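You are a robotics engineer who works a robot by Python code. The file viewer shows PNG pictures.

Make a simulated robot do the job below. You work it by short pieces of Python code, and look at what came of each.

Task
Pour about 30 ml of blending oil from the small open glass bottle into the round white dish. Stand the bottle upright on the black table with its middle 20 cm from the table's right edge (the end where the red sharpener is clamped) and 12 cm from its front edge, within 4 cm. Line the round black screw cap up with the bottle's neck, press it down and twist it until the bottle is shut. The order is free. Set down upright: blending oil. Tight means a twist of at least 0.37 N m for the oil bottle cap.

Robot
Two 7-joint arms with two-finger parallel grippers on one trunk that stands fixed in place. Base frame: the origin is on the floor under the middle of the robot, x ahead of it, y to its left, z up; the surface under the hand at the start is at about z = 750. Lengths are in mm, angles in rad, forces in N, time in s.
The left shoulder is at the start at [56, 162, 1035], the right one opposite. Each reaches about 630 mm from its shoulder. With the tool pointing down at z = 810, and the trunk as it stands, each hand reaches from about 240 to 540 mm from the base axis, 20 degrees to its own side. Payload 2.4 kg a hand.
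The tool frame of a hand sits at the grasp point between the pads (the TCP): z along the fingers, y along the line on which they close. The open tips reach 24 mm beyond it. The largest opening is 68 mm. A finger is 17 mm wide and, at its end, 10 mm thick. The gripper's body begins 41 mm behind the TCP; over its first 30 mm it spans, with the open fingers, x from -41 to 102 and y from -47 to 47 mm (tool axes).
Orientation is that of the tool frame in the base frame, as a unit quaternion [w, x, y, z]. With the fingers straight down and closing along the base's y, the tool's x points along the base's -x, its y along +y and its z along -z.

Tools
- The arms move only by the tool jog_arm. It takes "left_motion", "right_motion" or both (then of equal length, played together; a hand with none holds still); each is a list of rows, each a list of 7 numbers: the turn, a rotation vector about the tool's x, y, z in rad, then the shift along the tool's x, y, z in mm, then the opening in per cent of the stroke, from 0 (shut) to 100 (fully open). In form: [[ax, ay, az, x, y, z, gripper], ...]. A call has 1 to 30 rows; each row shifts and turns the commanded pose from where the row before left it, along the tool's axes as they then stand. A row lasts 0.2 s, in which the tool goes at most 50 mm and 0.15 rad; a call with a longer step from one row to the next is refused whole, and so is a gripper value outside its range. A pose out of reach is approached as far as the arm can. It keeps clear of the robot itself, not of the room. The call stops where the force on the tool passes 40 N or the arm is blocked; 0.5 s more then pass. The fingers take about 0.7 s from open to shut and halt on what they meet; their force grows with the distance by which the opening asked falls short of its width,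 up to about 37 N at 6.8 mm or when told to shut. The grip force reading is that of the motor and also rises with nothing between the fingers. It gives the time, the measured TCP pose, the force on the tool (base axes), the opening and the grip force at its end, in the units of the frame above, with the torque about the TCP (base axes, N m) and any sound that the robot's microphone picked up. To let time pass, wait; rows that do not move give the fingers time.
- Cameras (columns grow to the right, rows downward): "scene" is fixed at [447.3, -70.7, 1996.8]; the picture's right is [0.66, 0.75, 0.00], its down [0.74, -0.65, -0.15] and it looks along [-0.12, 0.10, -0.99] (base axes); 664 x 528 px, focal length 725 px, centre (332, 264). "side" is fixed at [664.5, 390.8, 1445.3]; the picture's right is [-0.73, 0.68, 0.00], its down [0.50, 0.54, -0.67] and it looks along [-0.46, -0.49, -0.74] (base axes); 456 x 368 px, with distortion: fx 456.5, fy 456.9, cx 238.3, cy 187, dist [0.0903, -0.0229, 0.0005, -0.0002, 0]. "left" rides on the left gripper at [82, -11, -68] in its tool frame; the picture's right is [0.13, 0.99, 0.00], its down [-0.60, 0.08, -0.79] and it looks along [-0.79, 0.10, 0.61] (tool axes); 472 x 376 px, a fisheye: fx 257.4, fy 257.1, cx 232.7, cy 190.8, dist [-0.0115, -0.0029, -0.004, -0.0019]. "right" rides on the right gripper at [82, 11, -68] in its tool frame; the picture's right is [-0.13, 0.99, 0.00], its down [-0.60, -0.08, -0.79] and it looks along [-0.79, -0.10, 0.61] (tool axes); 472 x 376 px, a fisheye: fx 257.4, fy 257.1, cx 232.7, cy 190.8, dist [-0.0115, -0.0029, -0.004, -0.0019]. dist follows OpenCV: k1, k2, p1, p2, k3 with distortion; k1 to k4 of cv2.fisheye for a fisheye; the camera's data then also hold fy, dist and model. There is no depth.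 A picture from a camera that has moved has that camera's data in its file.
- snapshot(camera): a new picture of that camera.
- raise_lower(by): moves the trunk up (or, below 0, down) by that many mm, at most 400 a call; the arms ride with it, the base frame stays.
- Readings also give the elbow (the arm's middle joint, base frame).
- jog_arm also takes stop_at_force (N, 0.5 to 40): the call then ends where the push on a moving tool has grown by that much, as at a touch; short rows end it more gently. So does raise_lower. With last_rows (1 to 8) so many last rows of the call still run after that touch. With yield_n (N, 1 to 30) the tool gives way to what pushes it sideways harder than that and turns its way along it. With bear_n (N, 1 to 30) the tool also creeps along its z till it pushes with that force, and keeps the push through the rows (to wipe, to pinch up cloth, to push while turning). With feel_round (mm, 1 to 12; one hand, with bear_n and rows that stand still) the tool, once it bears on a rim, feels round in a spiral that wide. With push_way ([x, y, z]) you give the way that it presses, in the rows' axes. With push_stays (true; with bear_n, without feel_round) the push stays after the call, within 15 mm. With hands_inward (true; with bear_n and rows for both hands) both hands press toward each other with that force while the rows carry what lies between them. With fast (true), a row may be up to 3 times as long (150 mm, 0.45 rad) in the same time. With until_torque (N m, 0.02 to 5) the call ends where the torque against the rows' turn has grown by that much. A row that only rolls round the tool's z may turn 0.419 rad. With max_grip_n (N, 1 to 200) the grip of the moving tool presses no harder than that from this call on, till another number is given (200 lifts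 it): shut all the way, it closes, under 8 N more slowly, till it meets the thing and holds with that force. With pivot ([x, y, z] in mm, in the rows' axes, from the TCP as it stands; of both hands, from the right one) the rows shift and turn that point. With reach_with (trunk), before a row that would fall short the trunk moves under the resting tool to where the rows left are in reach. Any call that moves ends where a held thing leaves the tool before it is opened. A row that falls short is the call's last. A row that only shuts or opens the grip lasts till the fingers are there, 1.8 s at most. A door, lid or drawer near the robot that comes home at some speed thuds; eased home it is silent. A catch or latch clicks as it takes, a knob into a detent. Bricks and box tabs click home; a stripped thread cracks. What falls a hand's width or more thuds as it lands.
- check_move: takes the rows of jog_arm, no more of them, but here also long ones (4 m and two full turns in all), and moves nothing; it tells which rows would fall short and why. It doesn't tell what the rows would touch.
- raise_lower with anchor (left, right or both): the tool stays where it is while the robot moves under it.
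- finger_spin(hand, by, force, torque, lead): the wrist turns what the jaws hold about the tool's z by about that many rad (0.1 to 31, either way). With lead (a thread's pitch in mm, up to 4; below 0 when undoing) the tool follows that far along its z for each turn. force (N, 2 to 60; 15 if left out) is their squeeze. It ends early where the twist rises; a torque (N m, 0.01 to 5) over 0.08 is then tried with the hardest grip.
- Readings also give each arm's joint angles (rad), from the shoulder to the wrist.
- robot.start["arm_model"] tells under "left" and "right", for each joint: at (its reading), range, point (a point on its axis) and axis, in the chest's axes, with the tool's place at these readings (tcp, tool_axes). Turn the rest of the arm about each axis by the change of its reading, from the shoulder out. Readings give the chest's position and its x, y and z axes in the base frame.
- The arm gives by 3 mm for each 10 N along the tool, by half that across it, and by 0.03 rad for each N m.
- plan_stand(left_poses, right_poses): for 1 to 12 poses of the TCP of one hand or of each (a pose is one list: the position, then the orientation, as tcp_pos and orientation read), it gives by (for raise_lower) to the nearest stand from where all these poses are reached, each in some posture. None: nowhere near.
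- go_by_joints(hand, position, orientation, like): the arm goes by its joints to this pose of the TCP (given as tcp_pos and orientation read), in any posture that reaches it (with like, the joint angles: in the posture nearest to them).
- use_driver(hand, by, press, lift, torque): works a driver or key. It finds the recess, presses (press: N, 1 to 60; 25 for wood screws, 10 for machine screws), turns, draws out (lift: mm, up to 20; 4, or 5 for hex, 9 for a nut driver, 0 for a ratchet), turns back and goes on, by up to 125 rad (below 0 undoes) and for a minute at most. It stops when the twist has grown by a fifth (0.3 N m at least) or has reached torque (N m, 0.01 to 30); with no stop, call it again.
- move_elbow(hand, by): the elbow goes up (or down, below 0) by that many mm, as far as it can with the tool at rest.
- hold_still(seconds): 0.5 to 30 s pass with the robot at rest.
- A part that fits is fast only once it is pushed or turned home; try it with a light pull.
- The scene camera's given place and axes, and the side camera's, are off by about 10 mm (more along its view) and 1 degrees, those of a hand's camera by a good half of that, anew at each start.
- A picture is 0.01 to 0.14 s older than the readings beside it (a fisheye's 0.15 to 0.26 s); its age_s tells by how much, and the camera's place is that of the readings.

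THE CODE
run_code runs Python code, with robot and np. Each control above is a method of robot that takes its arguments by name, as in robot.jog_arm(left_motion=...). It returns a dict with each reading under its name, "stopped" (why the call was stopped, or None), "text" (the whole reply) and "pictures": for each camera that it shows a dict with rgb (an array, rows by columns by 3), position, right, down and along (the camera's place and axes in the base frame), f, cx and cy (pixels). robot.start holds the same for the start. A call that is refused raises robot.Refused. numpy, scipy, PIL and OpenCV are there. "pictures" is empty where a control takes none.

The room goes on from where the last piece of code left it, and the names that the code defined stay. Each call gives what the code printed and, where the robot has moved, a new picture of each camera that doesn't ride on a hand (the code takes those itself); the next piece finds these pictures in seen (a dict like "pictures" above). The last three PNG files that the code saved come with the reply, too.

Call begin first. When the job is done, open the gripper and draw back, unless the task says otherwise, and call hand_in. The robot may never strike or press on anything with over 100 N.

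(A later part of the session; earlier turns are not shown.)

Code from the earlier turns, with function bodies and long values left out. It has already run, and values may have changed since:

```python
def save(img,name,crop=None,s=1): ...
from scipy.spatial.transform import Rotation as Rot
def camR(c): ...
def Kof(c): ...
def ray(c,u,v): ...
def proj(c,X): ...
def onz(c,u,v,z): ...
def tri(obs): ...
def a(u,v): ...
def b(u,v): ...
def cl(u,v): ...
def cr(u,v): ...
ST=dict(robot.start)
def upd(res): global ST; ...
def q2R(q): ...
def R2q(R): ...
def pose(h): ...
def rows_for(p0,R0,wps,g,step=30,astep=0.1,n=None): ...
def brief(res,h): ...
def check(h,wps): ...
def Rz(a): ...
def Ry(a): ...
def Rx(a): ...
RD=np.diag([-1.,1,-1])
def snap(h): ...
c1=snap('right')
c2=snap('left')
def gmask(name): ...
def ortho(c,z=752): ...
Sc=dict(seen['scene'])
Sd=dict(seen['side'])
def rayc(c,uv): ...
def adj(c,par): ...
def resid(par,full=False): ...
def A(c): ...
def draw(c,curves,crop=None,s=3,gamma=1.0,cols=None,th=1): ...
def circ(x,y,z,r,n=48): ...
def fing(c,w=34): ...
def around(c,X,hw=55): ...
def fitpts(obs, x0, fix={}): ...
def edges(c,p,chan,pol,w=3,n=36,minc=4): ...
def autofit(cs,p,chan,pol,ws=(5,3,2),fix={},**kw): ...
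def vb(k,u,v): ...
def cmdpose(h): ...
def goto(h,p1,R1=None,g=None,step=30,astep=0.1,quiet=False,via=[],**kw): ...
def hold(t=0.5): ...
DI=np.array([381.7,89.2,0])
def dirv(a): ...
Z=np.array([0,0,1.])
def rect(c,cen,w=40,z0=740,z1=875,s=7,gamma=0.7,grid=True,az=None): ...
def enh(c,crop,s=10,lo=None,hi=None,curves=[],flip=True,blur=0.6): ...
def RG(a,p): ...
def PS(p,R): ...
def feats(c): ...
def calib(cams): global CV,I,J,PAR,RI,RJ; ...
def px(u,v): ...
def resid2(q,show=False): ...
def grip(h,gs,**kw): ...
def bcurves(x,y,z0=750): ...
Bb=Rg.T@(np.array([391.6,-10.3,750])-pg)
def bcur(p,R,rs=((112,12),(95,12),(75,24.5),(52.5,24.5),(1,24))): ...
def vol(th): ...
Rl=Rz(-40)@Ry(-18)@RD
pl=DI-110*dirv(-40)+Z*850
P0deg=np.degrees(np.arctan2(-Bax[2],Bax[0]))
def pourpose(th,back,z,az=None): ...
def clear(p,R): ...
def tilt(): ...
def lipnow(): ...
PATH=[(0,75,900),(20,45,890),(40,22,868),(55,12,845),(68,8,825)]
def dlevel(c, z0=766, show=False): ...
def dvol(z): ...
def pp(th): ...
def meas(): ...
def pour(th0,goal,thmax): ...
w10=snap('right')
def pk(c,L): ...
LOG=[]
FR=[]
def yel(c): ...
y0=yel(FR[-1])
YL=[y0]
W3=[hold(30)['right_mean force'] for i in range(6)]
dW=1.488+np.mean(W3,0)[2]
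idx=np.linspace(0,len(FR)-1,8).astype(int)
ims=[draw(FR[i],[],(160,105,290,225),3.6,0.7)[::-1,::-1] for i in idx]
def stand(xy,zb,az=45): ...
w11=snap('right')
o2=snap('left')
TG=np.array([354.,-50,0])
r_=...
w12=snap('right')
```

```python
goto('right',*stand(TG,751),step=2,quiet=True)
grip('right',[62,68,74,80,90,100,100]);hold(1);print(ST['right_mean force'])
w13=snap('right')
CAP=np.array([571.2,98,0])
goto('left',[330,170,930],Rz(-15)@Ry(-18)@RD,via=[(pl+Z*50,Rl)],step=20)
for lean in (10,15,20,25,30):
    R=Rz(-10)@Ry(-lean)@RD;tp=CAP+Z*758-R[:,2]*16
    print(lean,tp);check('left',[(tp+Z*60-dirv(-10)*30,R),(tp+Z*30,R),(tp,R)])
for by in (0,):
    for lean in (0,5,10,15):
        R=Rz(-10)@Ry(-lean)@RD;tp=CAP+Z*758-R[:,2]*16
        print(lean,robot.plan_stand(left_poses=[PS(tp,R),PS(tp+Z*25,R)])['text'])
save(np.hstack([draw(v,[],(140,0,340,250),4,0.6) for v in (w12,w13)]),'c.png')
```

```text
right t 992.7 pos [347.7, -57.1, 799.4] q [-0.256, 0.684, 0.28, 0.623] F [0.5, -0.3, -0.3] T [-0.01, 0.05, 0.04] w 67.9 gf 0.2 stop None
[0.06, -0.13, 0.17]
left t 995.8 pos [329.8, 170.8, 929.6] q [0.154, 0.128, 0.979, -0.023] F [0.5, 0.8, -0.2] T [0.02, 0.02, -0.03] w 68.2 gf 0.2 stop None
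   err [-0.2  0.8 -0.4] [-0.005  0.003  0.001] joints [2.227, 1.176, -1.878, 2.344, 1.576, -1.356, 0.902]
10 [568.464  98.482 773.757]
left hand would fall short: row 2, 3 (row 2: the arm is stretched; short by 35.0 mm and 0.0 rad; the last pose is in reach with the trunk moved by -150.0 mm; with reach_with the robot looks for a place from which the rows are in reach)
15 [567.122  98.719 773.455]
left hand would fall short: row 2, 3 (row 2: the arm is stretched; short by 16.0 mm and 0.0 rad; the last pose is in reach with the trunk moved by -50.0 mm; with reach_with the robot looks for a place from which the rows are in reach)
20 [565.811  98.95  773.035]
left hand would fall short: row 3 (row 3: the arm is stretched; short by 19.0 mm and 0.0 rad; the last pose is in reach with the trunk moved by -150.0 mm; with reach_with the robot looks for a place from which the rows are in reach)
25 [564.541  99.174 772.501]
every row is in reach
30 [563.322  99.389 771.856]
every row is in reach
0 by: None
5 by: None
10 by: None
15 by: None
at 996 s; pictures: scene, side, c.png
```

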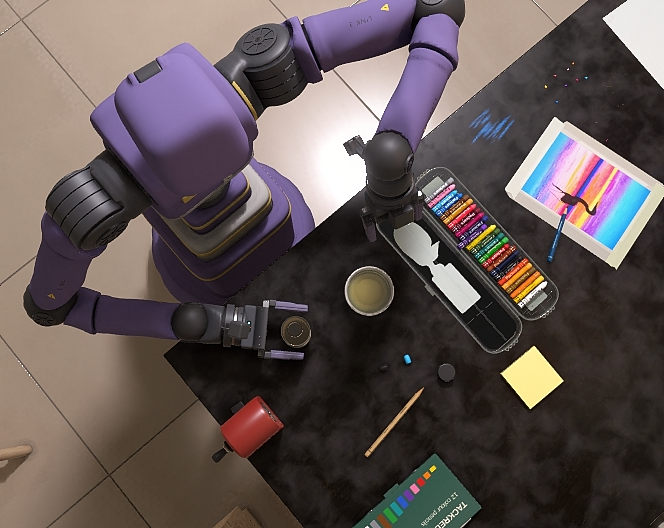

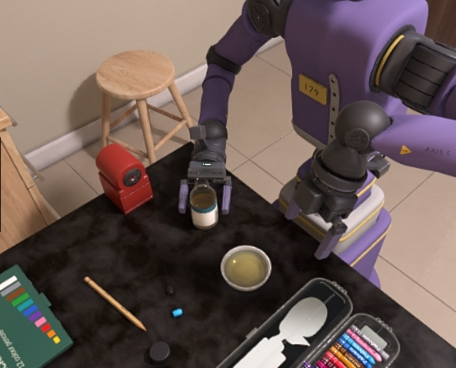

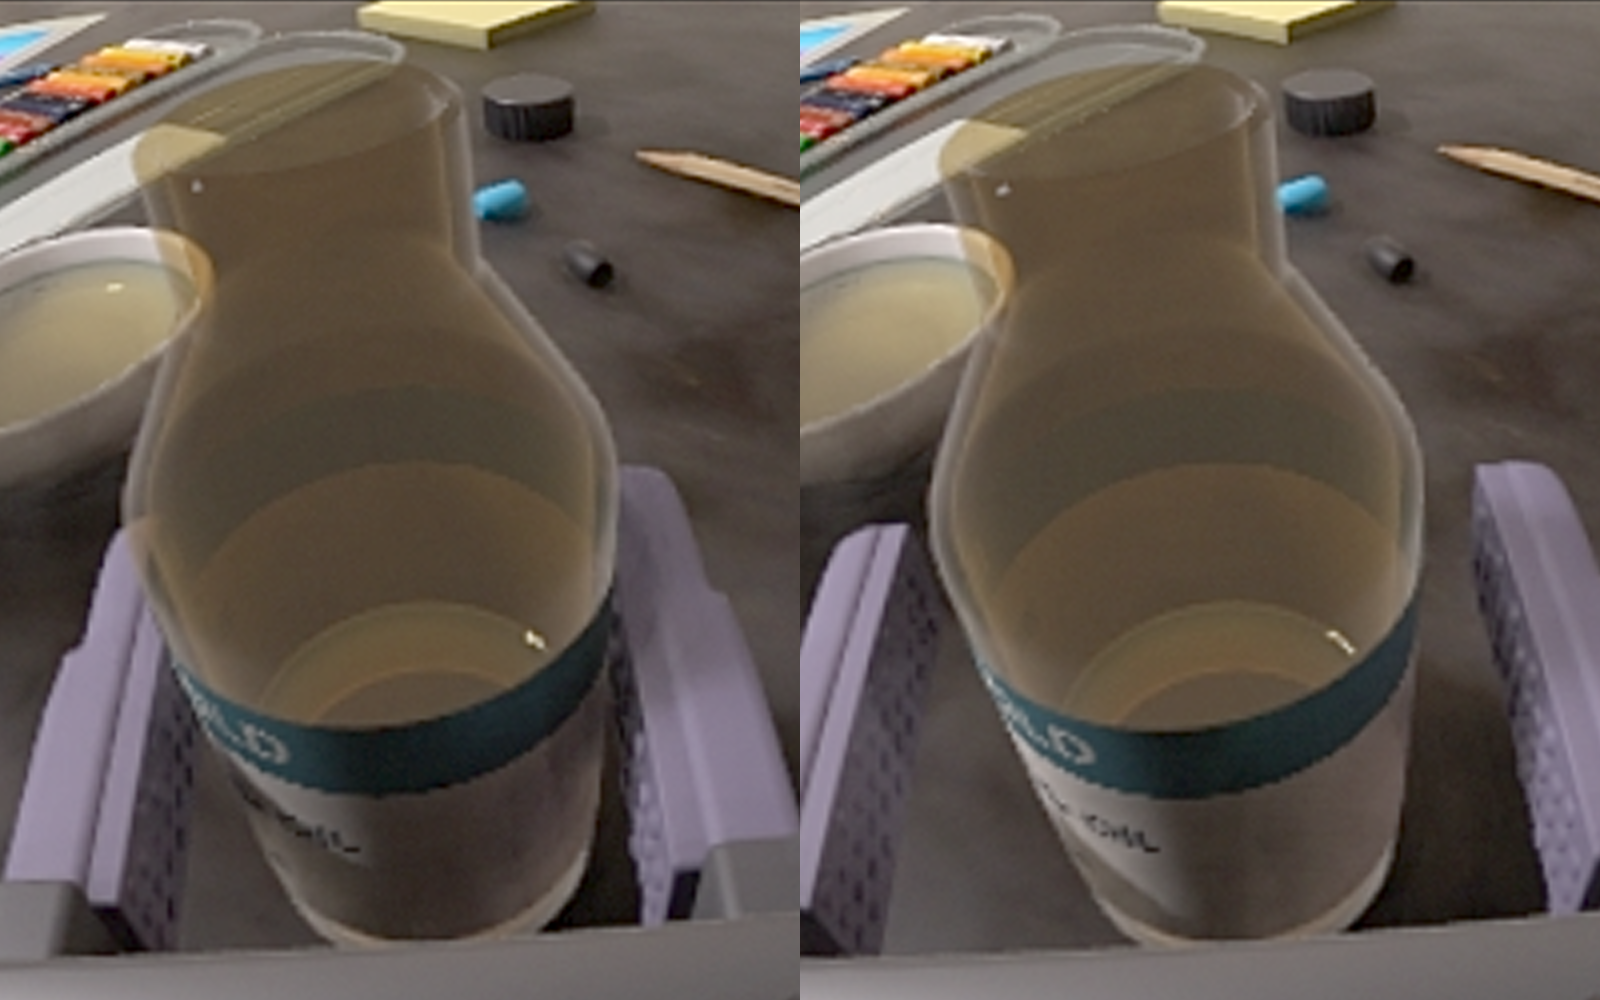

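```python
Rc=Rz(-5)@Ry(-28)@RD
pc=CAP-7*dirv(-5)+Z*778
check('left',[(pc+Z*70-dirv(-5)*50,Rc),(pc+Z*35-dirv(-5)*15,Rc),(pc,Rc)])
goto('left',pc+Z*70-dirv(-5)*50,Rc,g=75,step=25);hold();k1=snap('left')
goto('left',pc+Z*35-dirv(-5)*15,Rc,step=10,stop_at_force=5);hold();k2=snap('left')
brief(ST,'right');print(ST['chest position'])
save(np.hstack([draw(k,[circ(CAP[0],CAP[1],765,14),circ(CAP[0],CAP[1],750,14)],(150,60,330,220),5,0.55) for k in (k1,k2)]),'c.png')
```

```text
every row is in reach
left t 998.5 pos [515.0, 103.5, 847.9] q [0.242, 0.043, 0.969, -0.014] F [0.0, 0.4, -0.5] T [0.0, 0.05, -0.02] w 51.1 gf 0.0 stop None
   err [ 0.583  0.532 -0.1  ] [-0.006 -0.001 -0.003] joints [1.845, 0.522, -1.915, 1.436, 1.309, -0.984, 0.963]
left t 1001.5 pos [550.4, 100.1, 813.7] q [0.242, 0.043, 0.969, -0.014] F [0.0, 0.1, 0.1] T [0.03, 0.03, -0.04] w 51.1 gf 0.0 stop None
   err [1.116 0.183 0.7  ] [-0.006 -0.001 -0.003] joints [1.709, 0.372, -1.883, 1.093, 1.361, -0.899, 0.78]
right t 1002.0 pos [347.4, -57.4, 800.6] q [-0.256, 0.684, 0.28, 0.623] F [0.1, -0.1, 0.0] T [-0.01, 0.01, -0.01] w 67.9 gf 0.0 stop None
[42.0, -0.7, 1033.5]
at 1002 s; pictures: scene, side, c.png
```

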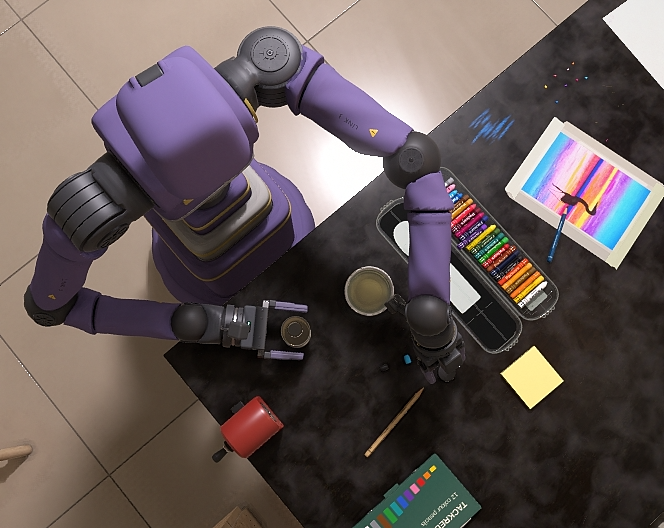

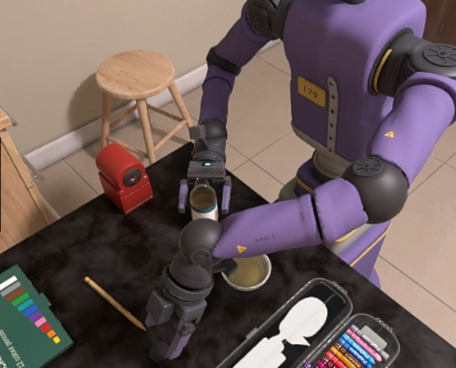

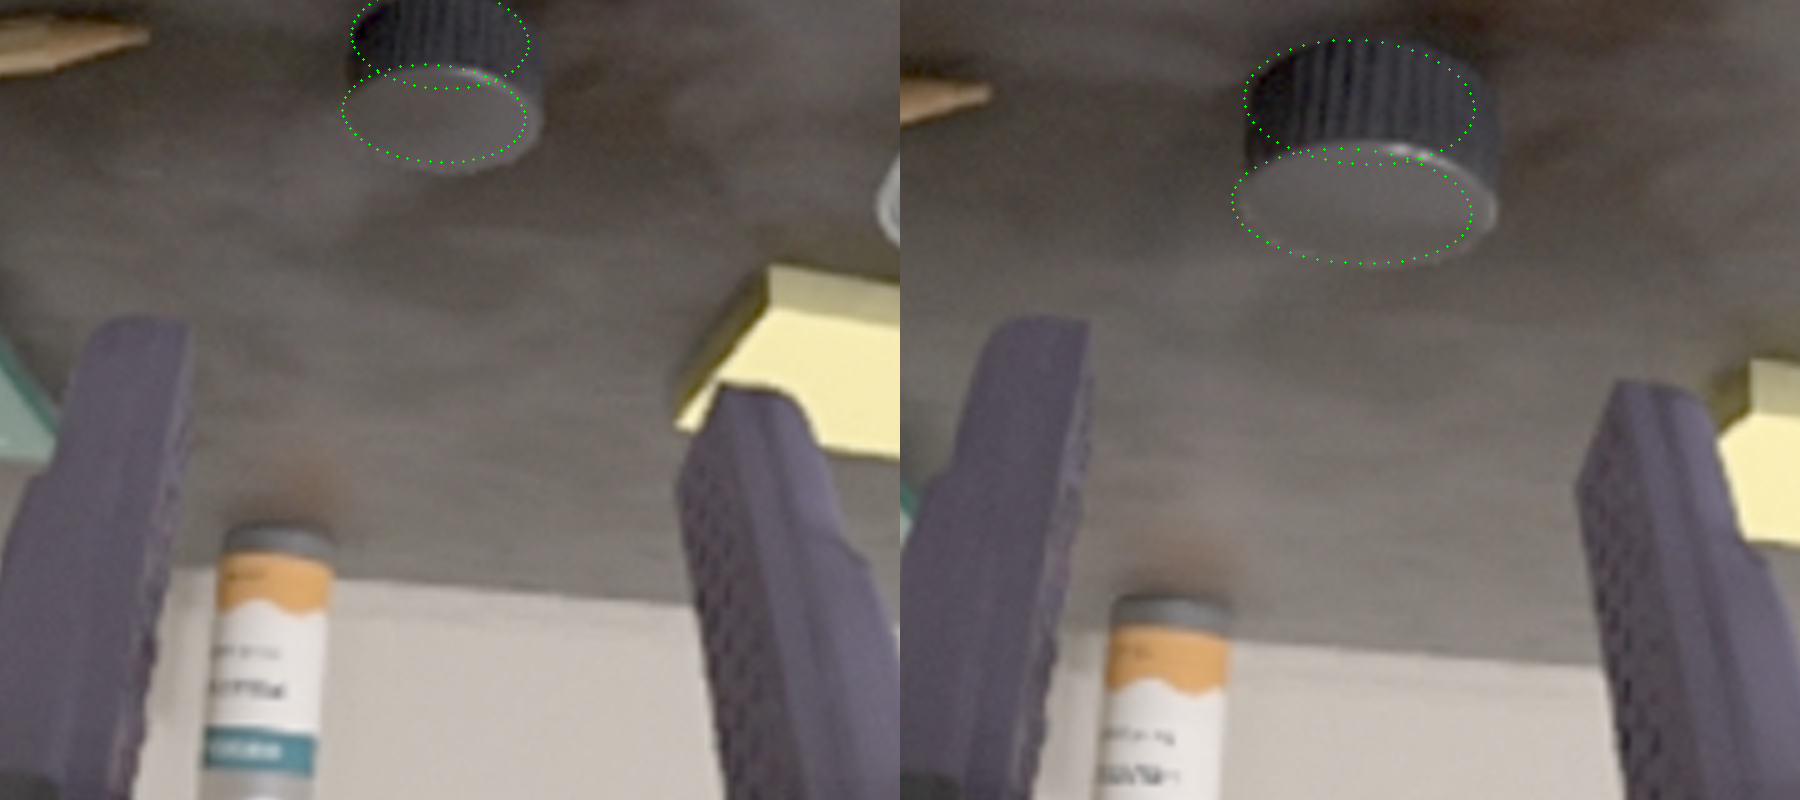

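```python
CAP=np.array([571.2,99.5,0]);pc=CAP-7*dirv(-5)+Z*777.5
goto('left',pc+Z*8,Rc,step=6,stop_at_force=4)
goto('left',pc,Rc,step=3,stop_at_force=4);print(hold(1)['left_mean force']);k3=snap('left')
grip('left',[62,54,48,42,36,30,0,0]);print(hold(1)['left_mean force'])
pcg,Rcg=pose('left');k4=snap('left')
goto('left',pc+Z*12,Rc,step=3);hold();k5=snap('left')
goto('left',pc+Z*35-dirv(-5)*10,Rc,step=6);hold();k6=snap('left')
ims=[draw(k,[],(150,90,330,220),5,0.55)[::-1,::-1] for k in (k3,k4,k5,k6)]
save(np.vstack([np.hstack(ims[:2]),np.hstack(ims[2:])]),'c.png')
```

```text
left t 1004.4 pos [564.8, 98.7, 786.8] q [0.242, 0.043, 0.969, -0.013] F [0.1, -0.1, 0.0] T [0.01, 0.0, 0.01] w 51.1 gf 0.0 stop None
   err [ 0.573 -1.41   1.3  ] [-0.004 -0.001 -0.003] joints [1.613, 0.264, -1.883, 0.852, 1.417, -0.826, 0.651]
left t 1005.3 pos [564.2, 98.7, 777.3] q [0.242, 0.043, 0.969, -0.014] F [0.1, 0.4, -0.5] T [-0.01, 0.0, 0.0] w 51.1 gf 0.0 stop None
   err [-0.027 -1.41  -0.2  ] [-0.006 -0.001 -0.003] joints [1.588, 0.25, -1.88, 0.819, 1.417, -0.81, 0.637]
[-0.06, -0.02, -0.25]
left t 1008.9 pos [564.1, 99.0, 777.3] q [0.243, 0.043, 0.969, -0.012] F [0.9, 1.3, 1.2] T [0.06, 0.0, -0.03] w 28.7 gf 36.5 stop None
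[0.11, 0.34, 0.8]
left t 1011.2 pos [564.3, 98.2, 789.5] q [0.242, 0.044, 0.969, -0.012] F [-0.7, 0.1, 0.0] T [0.0, -0.01, 0.01] w 28.7 gf 36.0 stop None
   err [ 0.073 -1.91   0.   ] [-0.002 -0.001 -0.004] joints [1.62, 0.272, -1.874, 0.871, 1.403, -0.838, 0.661]
left t 1013.0 pos [554.3, 100.4, 814.1] q [0.242, 0.044, 0.969, -0.012] F [-0.2, 0.5, -0.2] T [-0.01, 0.0, 0.01] w 28.7 gf 36.4 stop None
   err [ 0.035 -0.582  1.6  ] [-0.002 -0.001 -0.004] joints [1.693, 0.354, -1.876, 1.047, 1.367, -0.894, 0.75]
at 1013 s; pictures: scene, side, c.png
```

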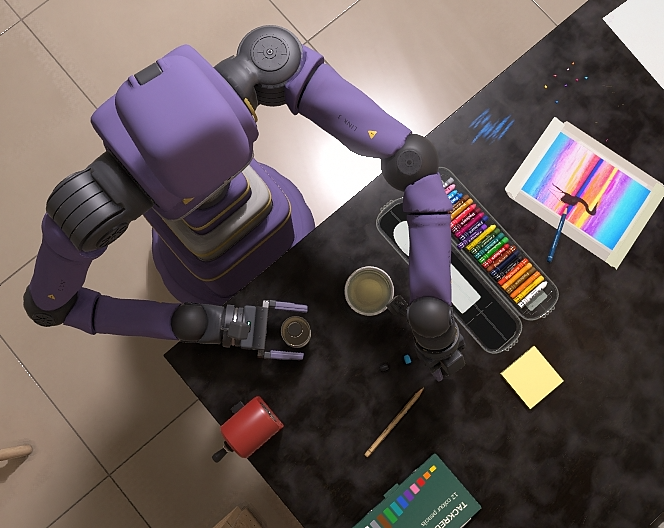

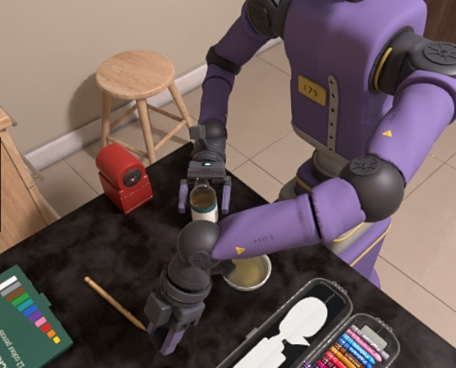

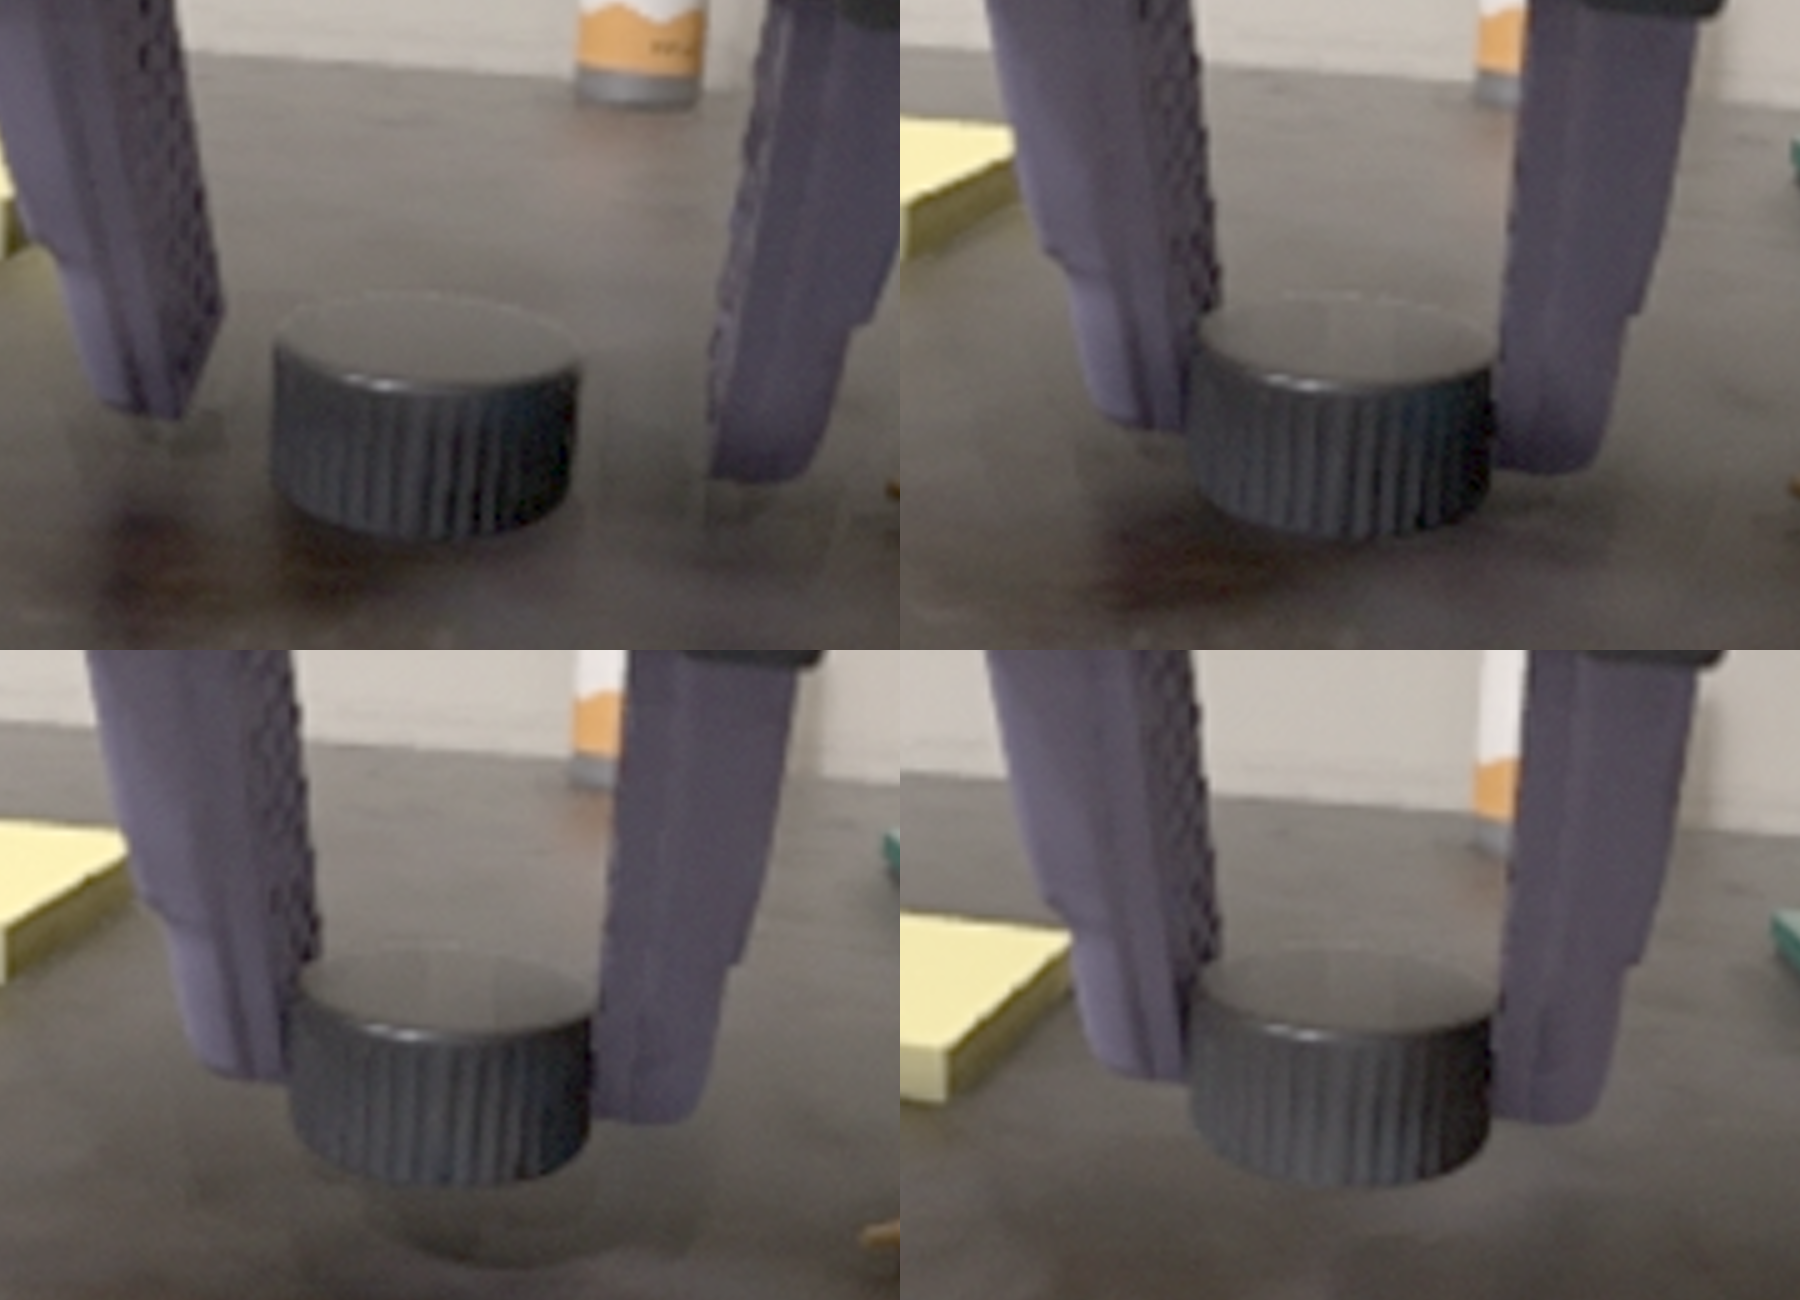

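```python
SP=np.array([292.,50,0]);yw=-60
Rs=Rz(yw+5)@Rcg; Rs=Rz(yw)@Ry(-28)@RD
ps=SP-7*dirv(yw)+Z*777.3
wp=[(np.array([500,115,850.]),Rc),(np.array([400,155,850.]),Rz(-30)@Ry(-28)@RD),(np.array([315,120,845.]),Rz(-50)@Ry(-28)@RD),(ps+Z*30,Rs)]
ck=check('left',wp+[(ps,Rs),(ps+Z*30,Rs),(SP+Z*810,Rz(yw)@RD),(SP+Z*777,Rz(yw)@RD)])
if 'every row' in ck['text']:
    goto('left',*wp[-1],via=wp[:-1],step=20,astep=0.07);hold();k7=snap('left')
    save(draw(k7,[],None,2.5,0.55)[::-1,::-1],'c.png')
```

```text
every row is in reach
left t 1018.6 pos [288.6, 57.1, 806.6] q [0.209, 0.485, 0.841, -0.121] F [0.2, 1.5, 0.5] T [0.01, -0.01, 0.01] w 28.7 gf 36.0 stop None
   err [ 0.1    1.038 -0.7  ] [0.001 0.001 0.001] joints [1.759, 0.888, -2.049, 2.433, 0.909, -0.866, 0.707]
at 1019 s; pictures: scene, side, c.png
```

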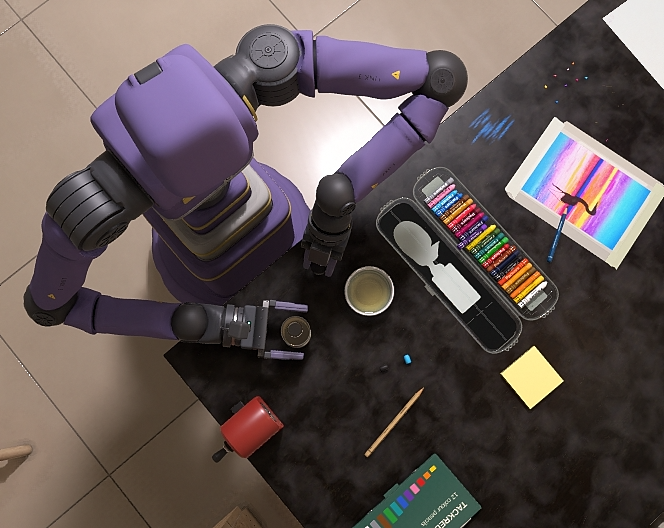

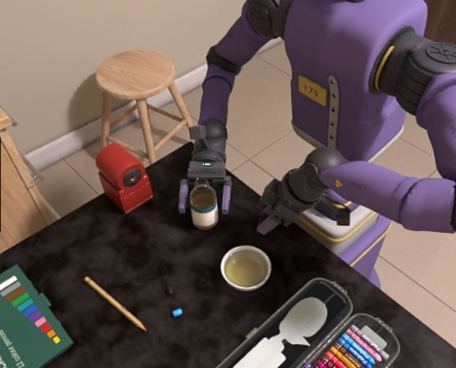

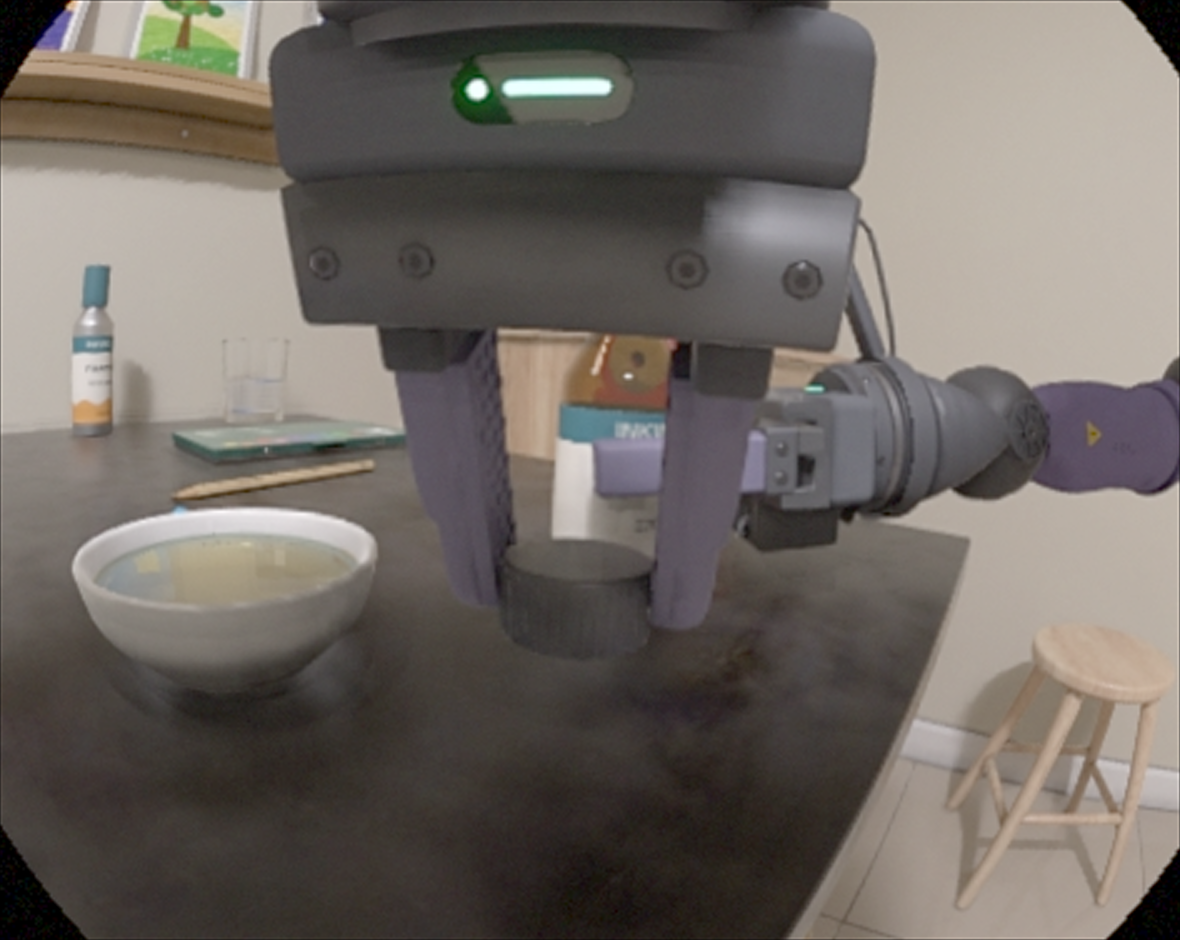

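```python
goto('left',ps+Z*5,Rs,step=6,stop_at_force=4)
for dz in (3,1.5,0,-1.5,-3):
    goto('left',ps+Z*dz,Rs,step=2,quiet=True,stop_at_force=5);r_=hold(1);print(dz,r_['left_tcp_pos'],r_['left_mean force'])
    if r_['left_mean force'][2]>0.7: break
p_,R_=pose('left');capT=Rcg.T@(np.array([571.2,98.5,750])-pcg);C1=p_+R_@capT;print('cap at',C1)
grip('left',[36,42,50,60,72,72])
goto('left',ps+Z*25,Rs,step=8)
Rv=Rz(yw)@RD
goto('left',[C1[0],C1[1],800],Rv,step=8,astep=0.07);hold();k8=snap('left')
save(draw(k8,[circ(C1[0],C1[1],765,15),circ(C1[0],C1[1],750,15)],(150,60,330,220),6,0.55),'c.png')
```

```text
left t 1020.5 pos [288.6, 57.1, 781.3] q [0.209, 0.485, 0.841, -0.121] F [-0.5, -0.7, 0.1] T [0.04, 0.01, 0.02] w 28.7 gf 36.0 stop None
   err [ 0.1    1.038 -1.   ] [0.001 0.001 0.001] joints [1.663, 0.866, -2.065, 2.384, 0.798, -0.845, 0.73]
3 [288.1, 56.4, 779.7] [0.21, 0.22, 0.02]
1.5 [287.7, 56.3, 779.2] [0.1, -0.15, 0.12]
0 [288.5, 55.7, 777.9] [-0.31, 0.18, 1.75]
cap at [292.356  49.838 750.576]
left t 1027.2 pos [288.6, 55.6, 777.6] q [0.208, 0.485, 0.841, -0.121] F [-0.2, 0.2, 0.6] T [0.04, 0.01, -0.01] w 49.0 gf 0.0 stop None
left t 1028.5 pos [288.4, 55.9, 801.9] q [0.209, 0.485, 0.841, -0.122] F [-1.1, -1.3, -0.1] T [0.0, -0.01, 0.01] w 49.0 gf 0.1 stop None
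   err [-0.1   -0.162 -0.4  ] [-0.001  0.002  0.   ] joints [1.733, 0.881, -2.059, 2.417, 0.88, -0.855, 0.712]
left t 1030.3 pos [292.6, 49.0, 798.7] q [0.002, 0.502, 0.865, 0.001] F [-0.3, 0.4, 0.1] T [-0.03, -0.02, 0.01] w 49.0 gf 0.1 stop None
   err [ 0.244 -0.838 -1.3  ] [-0.    -0.004 -0.004] joints [1.885, 0.475, -2.065, 2.14, 1.464, -1.14, 0.602]
at 1031 s; pictures: scene, side, c.png
```

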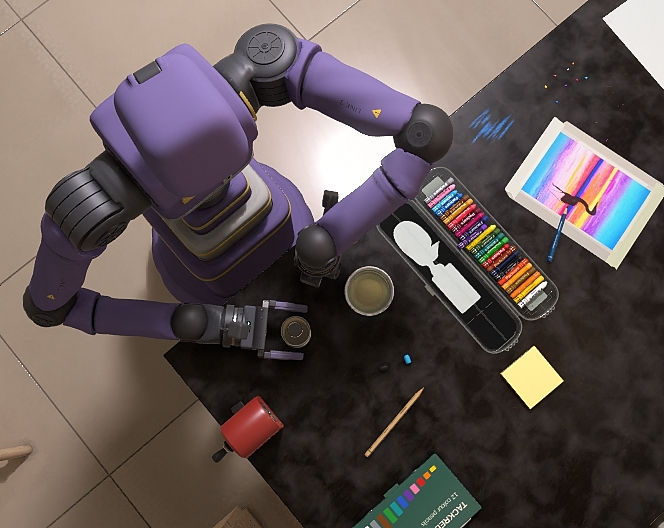

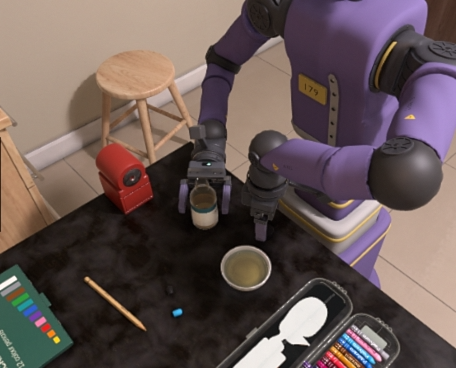

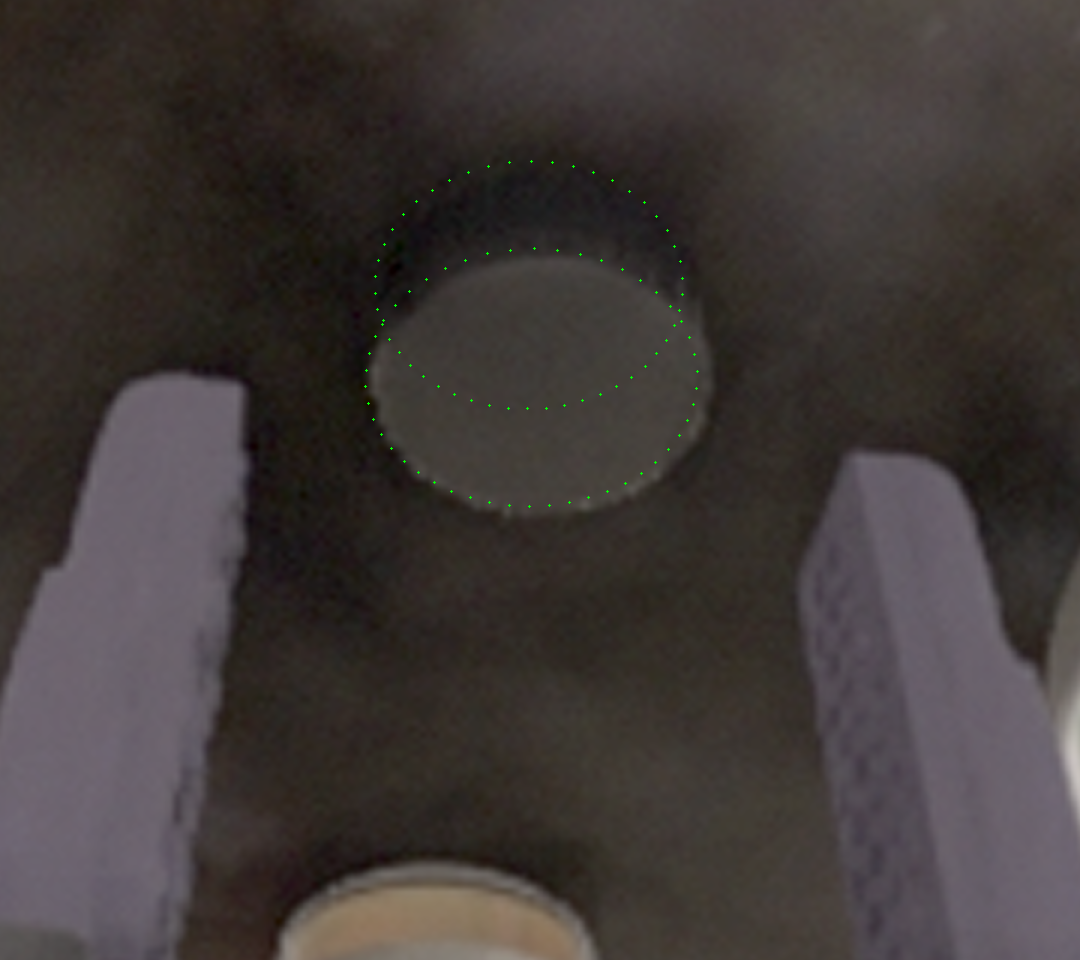

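```python
def fine(h,p1,R1,tol=0.5,atol=0.003,n=4,**kw):
    # closed loop on the measured pose
    p1=np.array(p1,float);goto(h,p1,R1,quiet=True,**kw)
    for i in range(n):
        hold(0.5);p,R=pose(h);e=p1-p;er=Rot.from_matrix(R1@R.T).as_rotvec()
        if np.linalg.norm(e)<tol and np.linalg.norm(er)<atol: break
        pc_,Rc_=cmdpose(h);goto(h,pc_+0.8*e,Rot.from_rotvec(0.8*er).as_matrix()@Rc_,quiet=True,**kw)
    hold(0.5);p,R=pose(h);print(h,'fine',p,'err',p-p1,Rot.from_matrix(R@R1.T).as_rotvec(),ST[h+'_mean force'],ST[h+'_joint angles'])
def pk6(c,L,o=(150,60),s=6): return [(c,o[0]+(u-(s-1)/2)/s,o[1]+(v-(s-1)/2)/s) for u,v in L]
cf,e=fitpts(pk6(k8,[(370,380),(540,254),(713,385),(540,518),(420,478),(665,475),(420,298),(660,295)]),[C1[0],C1[1],765,15],{2:765});print(cf,e)
C1=np.r_[cf[:2],0]
goto('left',C1+Z*783,Rv,step=6,stop_at_force=4)
fine('left',C1+Z*777.5,Rv,tol=0.7,stop_at_force=4,step=3)
grip('left',[62,54,48,44,40,36,30,0]);hold();g1=pose('left');k9=snap('left');print(g1[0],ST['left_mean force'])
grip('left',[36,42,50,60,70,70])
Rv2=Rz(yw+90)@RD
check('left',[(C1+Z*800,Rv),(C1+Z*800,Rv2),(C1+Z*777,Rv2)])
goto('left',C1+Z*800,Rv,step=10,quiet=True)
goto('left',C1+Z*800,Rv2,astep=0.14);hold();k10=snap('left')
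save(np.hstack([draw(k,[circ(C1[0],C1[1],765,15)],(150,70,330,220),5,0.5) for k in (k9,k10)]),'c.png')
```

```text
[293.826  49.508 765.     15.452] 0.25719942350099273
left t 1031.9 pos [293.7, 49.9, 782.0] q [0.003, 0.502, 0.865, 0.0] F [0.1, 0.1, 0.0] T [-0.02, -0.04, 0.03] w 49.0 gf 0.0 stop None
   err [-0.126  0.392 -1.   ] [-0.003 -0.005 -0.004] joints [1.836, 0.463, -2.091, 2.11, 1.408, -1.115, 0.609]
left fine [295.2  47.9 777.2] err [ 1.374 -1.608 -0.3  ] [-0.003 -0.001 -0.003] [-0.57, -0.03, 0.16] [1.819, 0.456, -2.094, 2.093, 1.398, -1.112, 0.606]
left t 1040.2 pos [295.9, 48.9, 775.7] q [0.002, 0.501, 0.865, -0.001] F [-0.6, -0.6, 2.0] T [-0.02, 0.01, -0.02] w 28.6 gf 36.1 stop None
[296.   48.9 775.7] [-0.44, -0.2, 2.07]
left t 1043.4 pos [296.1, 48.9, 775.4] q [0.001, 0.501, 0.865, -0.001] F [-0.1, -0.3, 0.8] T [0.0, 0.0, -0.04] w 47.5 gf 0.0 stop None
every row is in reach
left t 1047.1 pos [292.7, 49.5, 798.0] q [0.002, -0.258, 0.966, -0.002] F [0.1, 1.2, 0.1] T [-0.05, 0.01, -0.01] w 47.5 gf 0.1 stop None
   err [-1.126 -0.008 -2.   ] [-0.003 -0.005 -0.002] joints [1.817, 0.501, -2.002, 2.135, 1.429, -1.199, 2.164]
at 1048 s; pictures: scene, side, c.png
```

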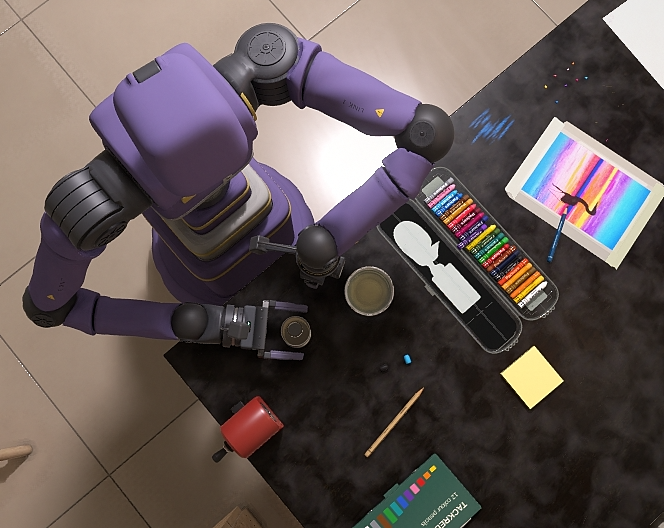

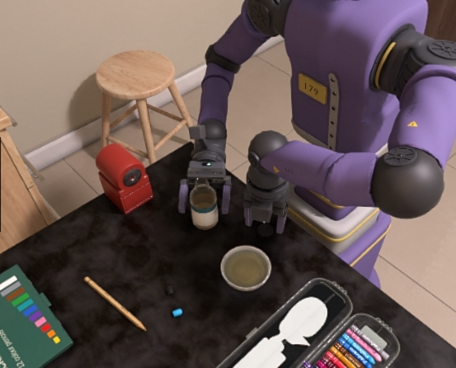

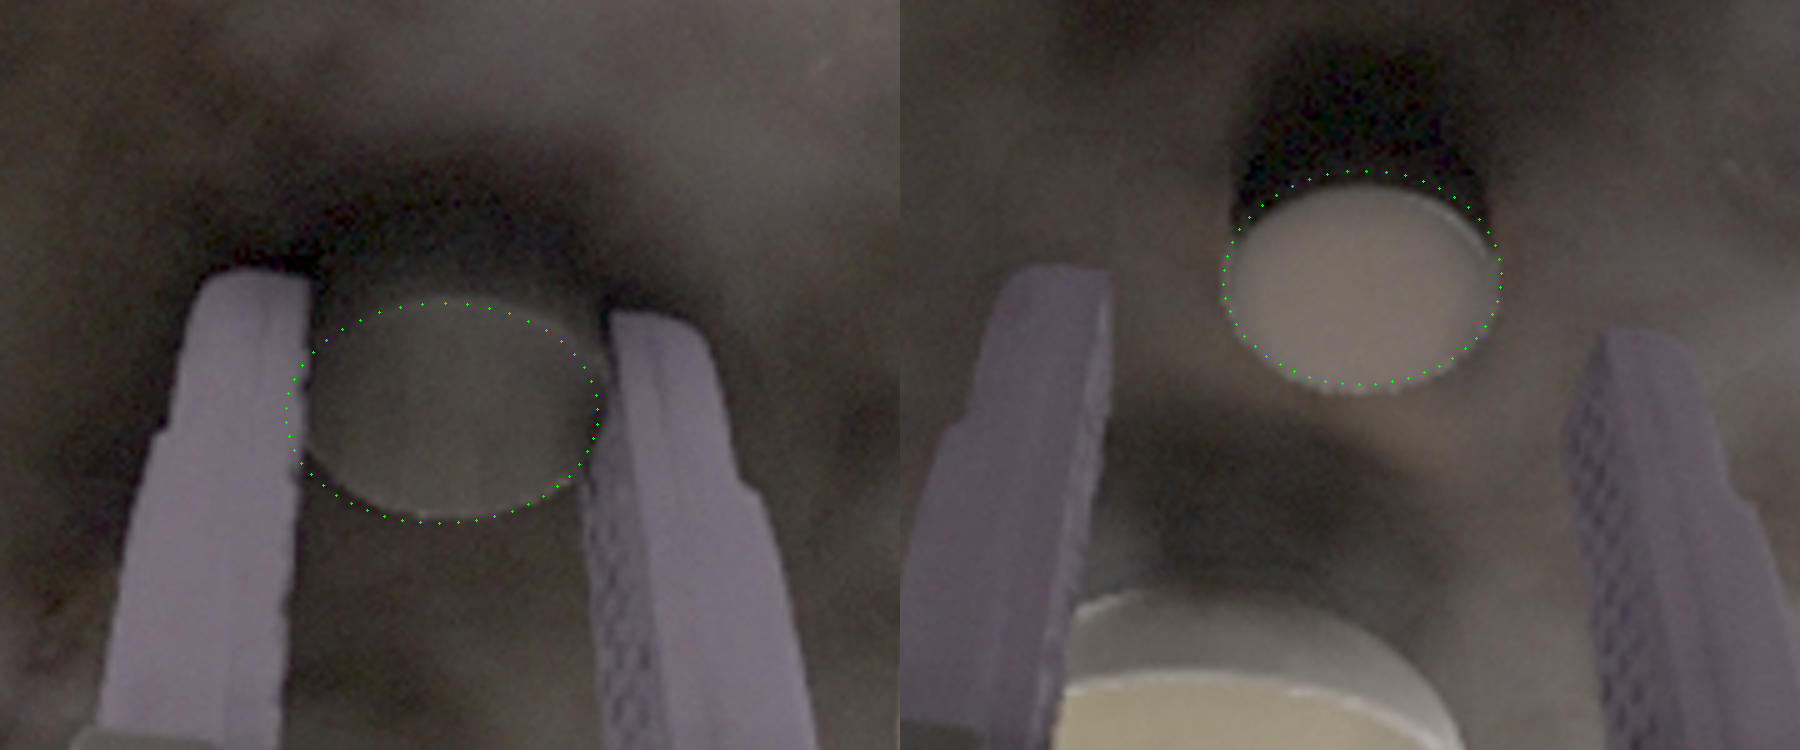

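```python
C2=C1+1.7*dirv(30)
Rv2c=Rot.from_rotvec([0.003,0.003,0]).as_matrix()@Rv2
goto('left',C2+Z*785,Rv2c,step=6,stop_at_force=4)
goto('left',C2+Z*778.3,Rv2c,step=3,stop_at_force=4);print(hold(1)['left_mean force'])
grip('left',[62,54,48,44,40,36,30,0]);hold();g2=pose('left');k11=snap('left');print(g2[0],ST['left_mean force'])
goto('left',C2+Z*790,Rv2c,step=3);goto('left',C2+Z*815,Rv2c,step=8);hold();k12=snap('left')
w14=snap('right')
grip('right',[90,82,77,72,67,62,55,0,0,0]);print(hold(1)['right_mean force']);w15=snap('right')
save(np.hstack([draw(k,[circ(0,0,24-(g2[0][2]-750-2)+0,15)@k['tR'].T+k['tp']],(150,70,330,220),5,0.5) for k in (k11,k12)]),'c.png')
save(np.hstack([draw(v,[],(140,0,340,250),4,0.6) for v in (w14,w15)]),'b.png')
print(ST['left_joint angles'])
```

```text
left t 1048.6 pos [296.5, 50.4, 783.3] q [-0.003, -0.258, 0.966, 0.003] F [0.1, 0.2, 0.2] T [0.01, 0.02, 0.02] w 47.5 gf 0.2 stop None
   err [ 1.201  0.042 -1.7  ] [ 0.001  0.004 -0.002] joints [1.778, 0.489, -2.021, 2.093, 1.403, -1.182, 2.147]
left t 1049.7 pos [295.2, 50.0, 777.6] q [-0.002, -0.257, 0.966, 0.003] F [-0.1, -1.3, 0.1] T [-0.01, 0.01, -0.04] w 47.5 gf 0.1 stop None
   err [-0.099 -0.358 -0.7  ] [ 0.002  0.002 -0.004] joints [1.759, 0.48, -2.032, 2.086, 1.379, -1.175, 2.155]
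[0.07, 0.15, 0.2]
left t 1053.4 pos [295.6, 49.9, 777.6] q [-0.002, -0.257, 0.966, 0.001] F [0.3, 0.2, 0.9] T [0.03, -0.01, 0.0] w 28.3 gf 35.8 stop None
[295.6  49.9 777.6] [0.03, 0.21, 0.11]
left t 1055.2 pos [296.0, 49.1, 789.5] q [-0.002, -0.257, 0.966, 0.001] F [-0.4, 0.4, -0.6] T [0.05, 0.02, 0.02] w 28.3 gf 36.2 stop None
   err [ 0.701 -1.258 -0.5  ] [-0.002  0.001 -0.004] joints [1.785, 0.494, -2.007, 2.103, 1.414, -1.194, 2.149]
left t 1056.3 pos [295.1, 49.1, 813.7] q [-0.002, -0.258, 0.966, 0.0] F [-0.6, 1.0, 0.7] T [0.0, 0.0, -0.03] w 28.3 gf 36.5 stop None
   err [-0.199 -1.258 -1.3  ] [-0.004  0.001 -0.002] joints [1.861, 0.506, -1.981, 2.136, 1.496, -1.216, 2.14]
right t 1059.6 pos [347.8, -57.5, 800.8] q [-0.255, 0.683, 0.28, 0.624] F [-0.3, -0.5, 3.0] T [-0.05, 0.01, 0.0] w 46.3 gf 36.5 stop None
[-0.56, 0.0, 2.84]
[1.861, 0.506, -1.979, 2.135, 1.499, -1.218, 2.136]
at 1061 s; pictures: scene, side, c.png, b.png
```

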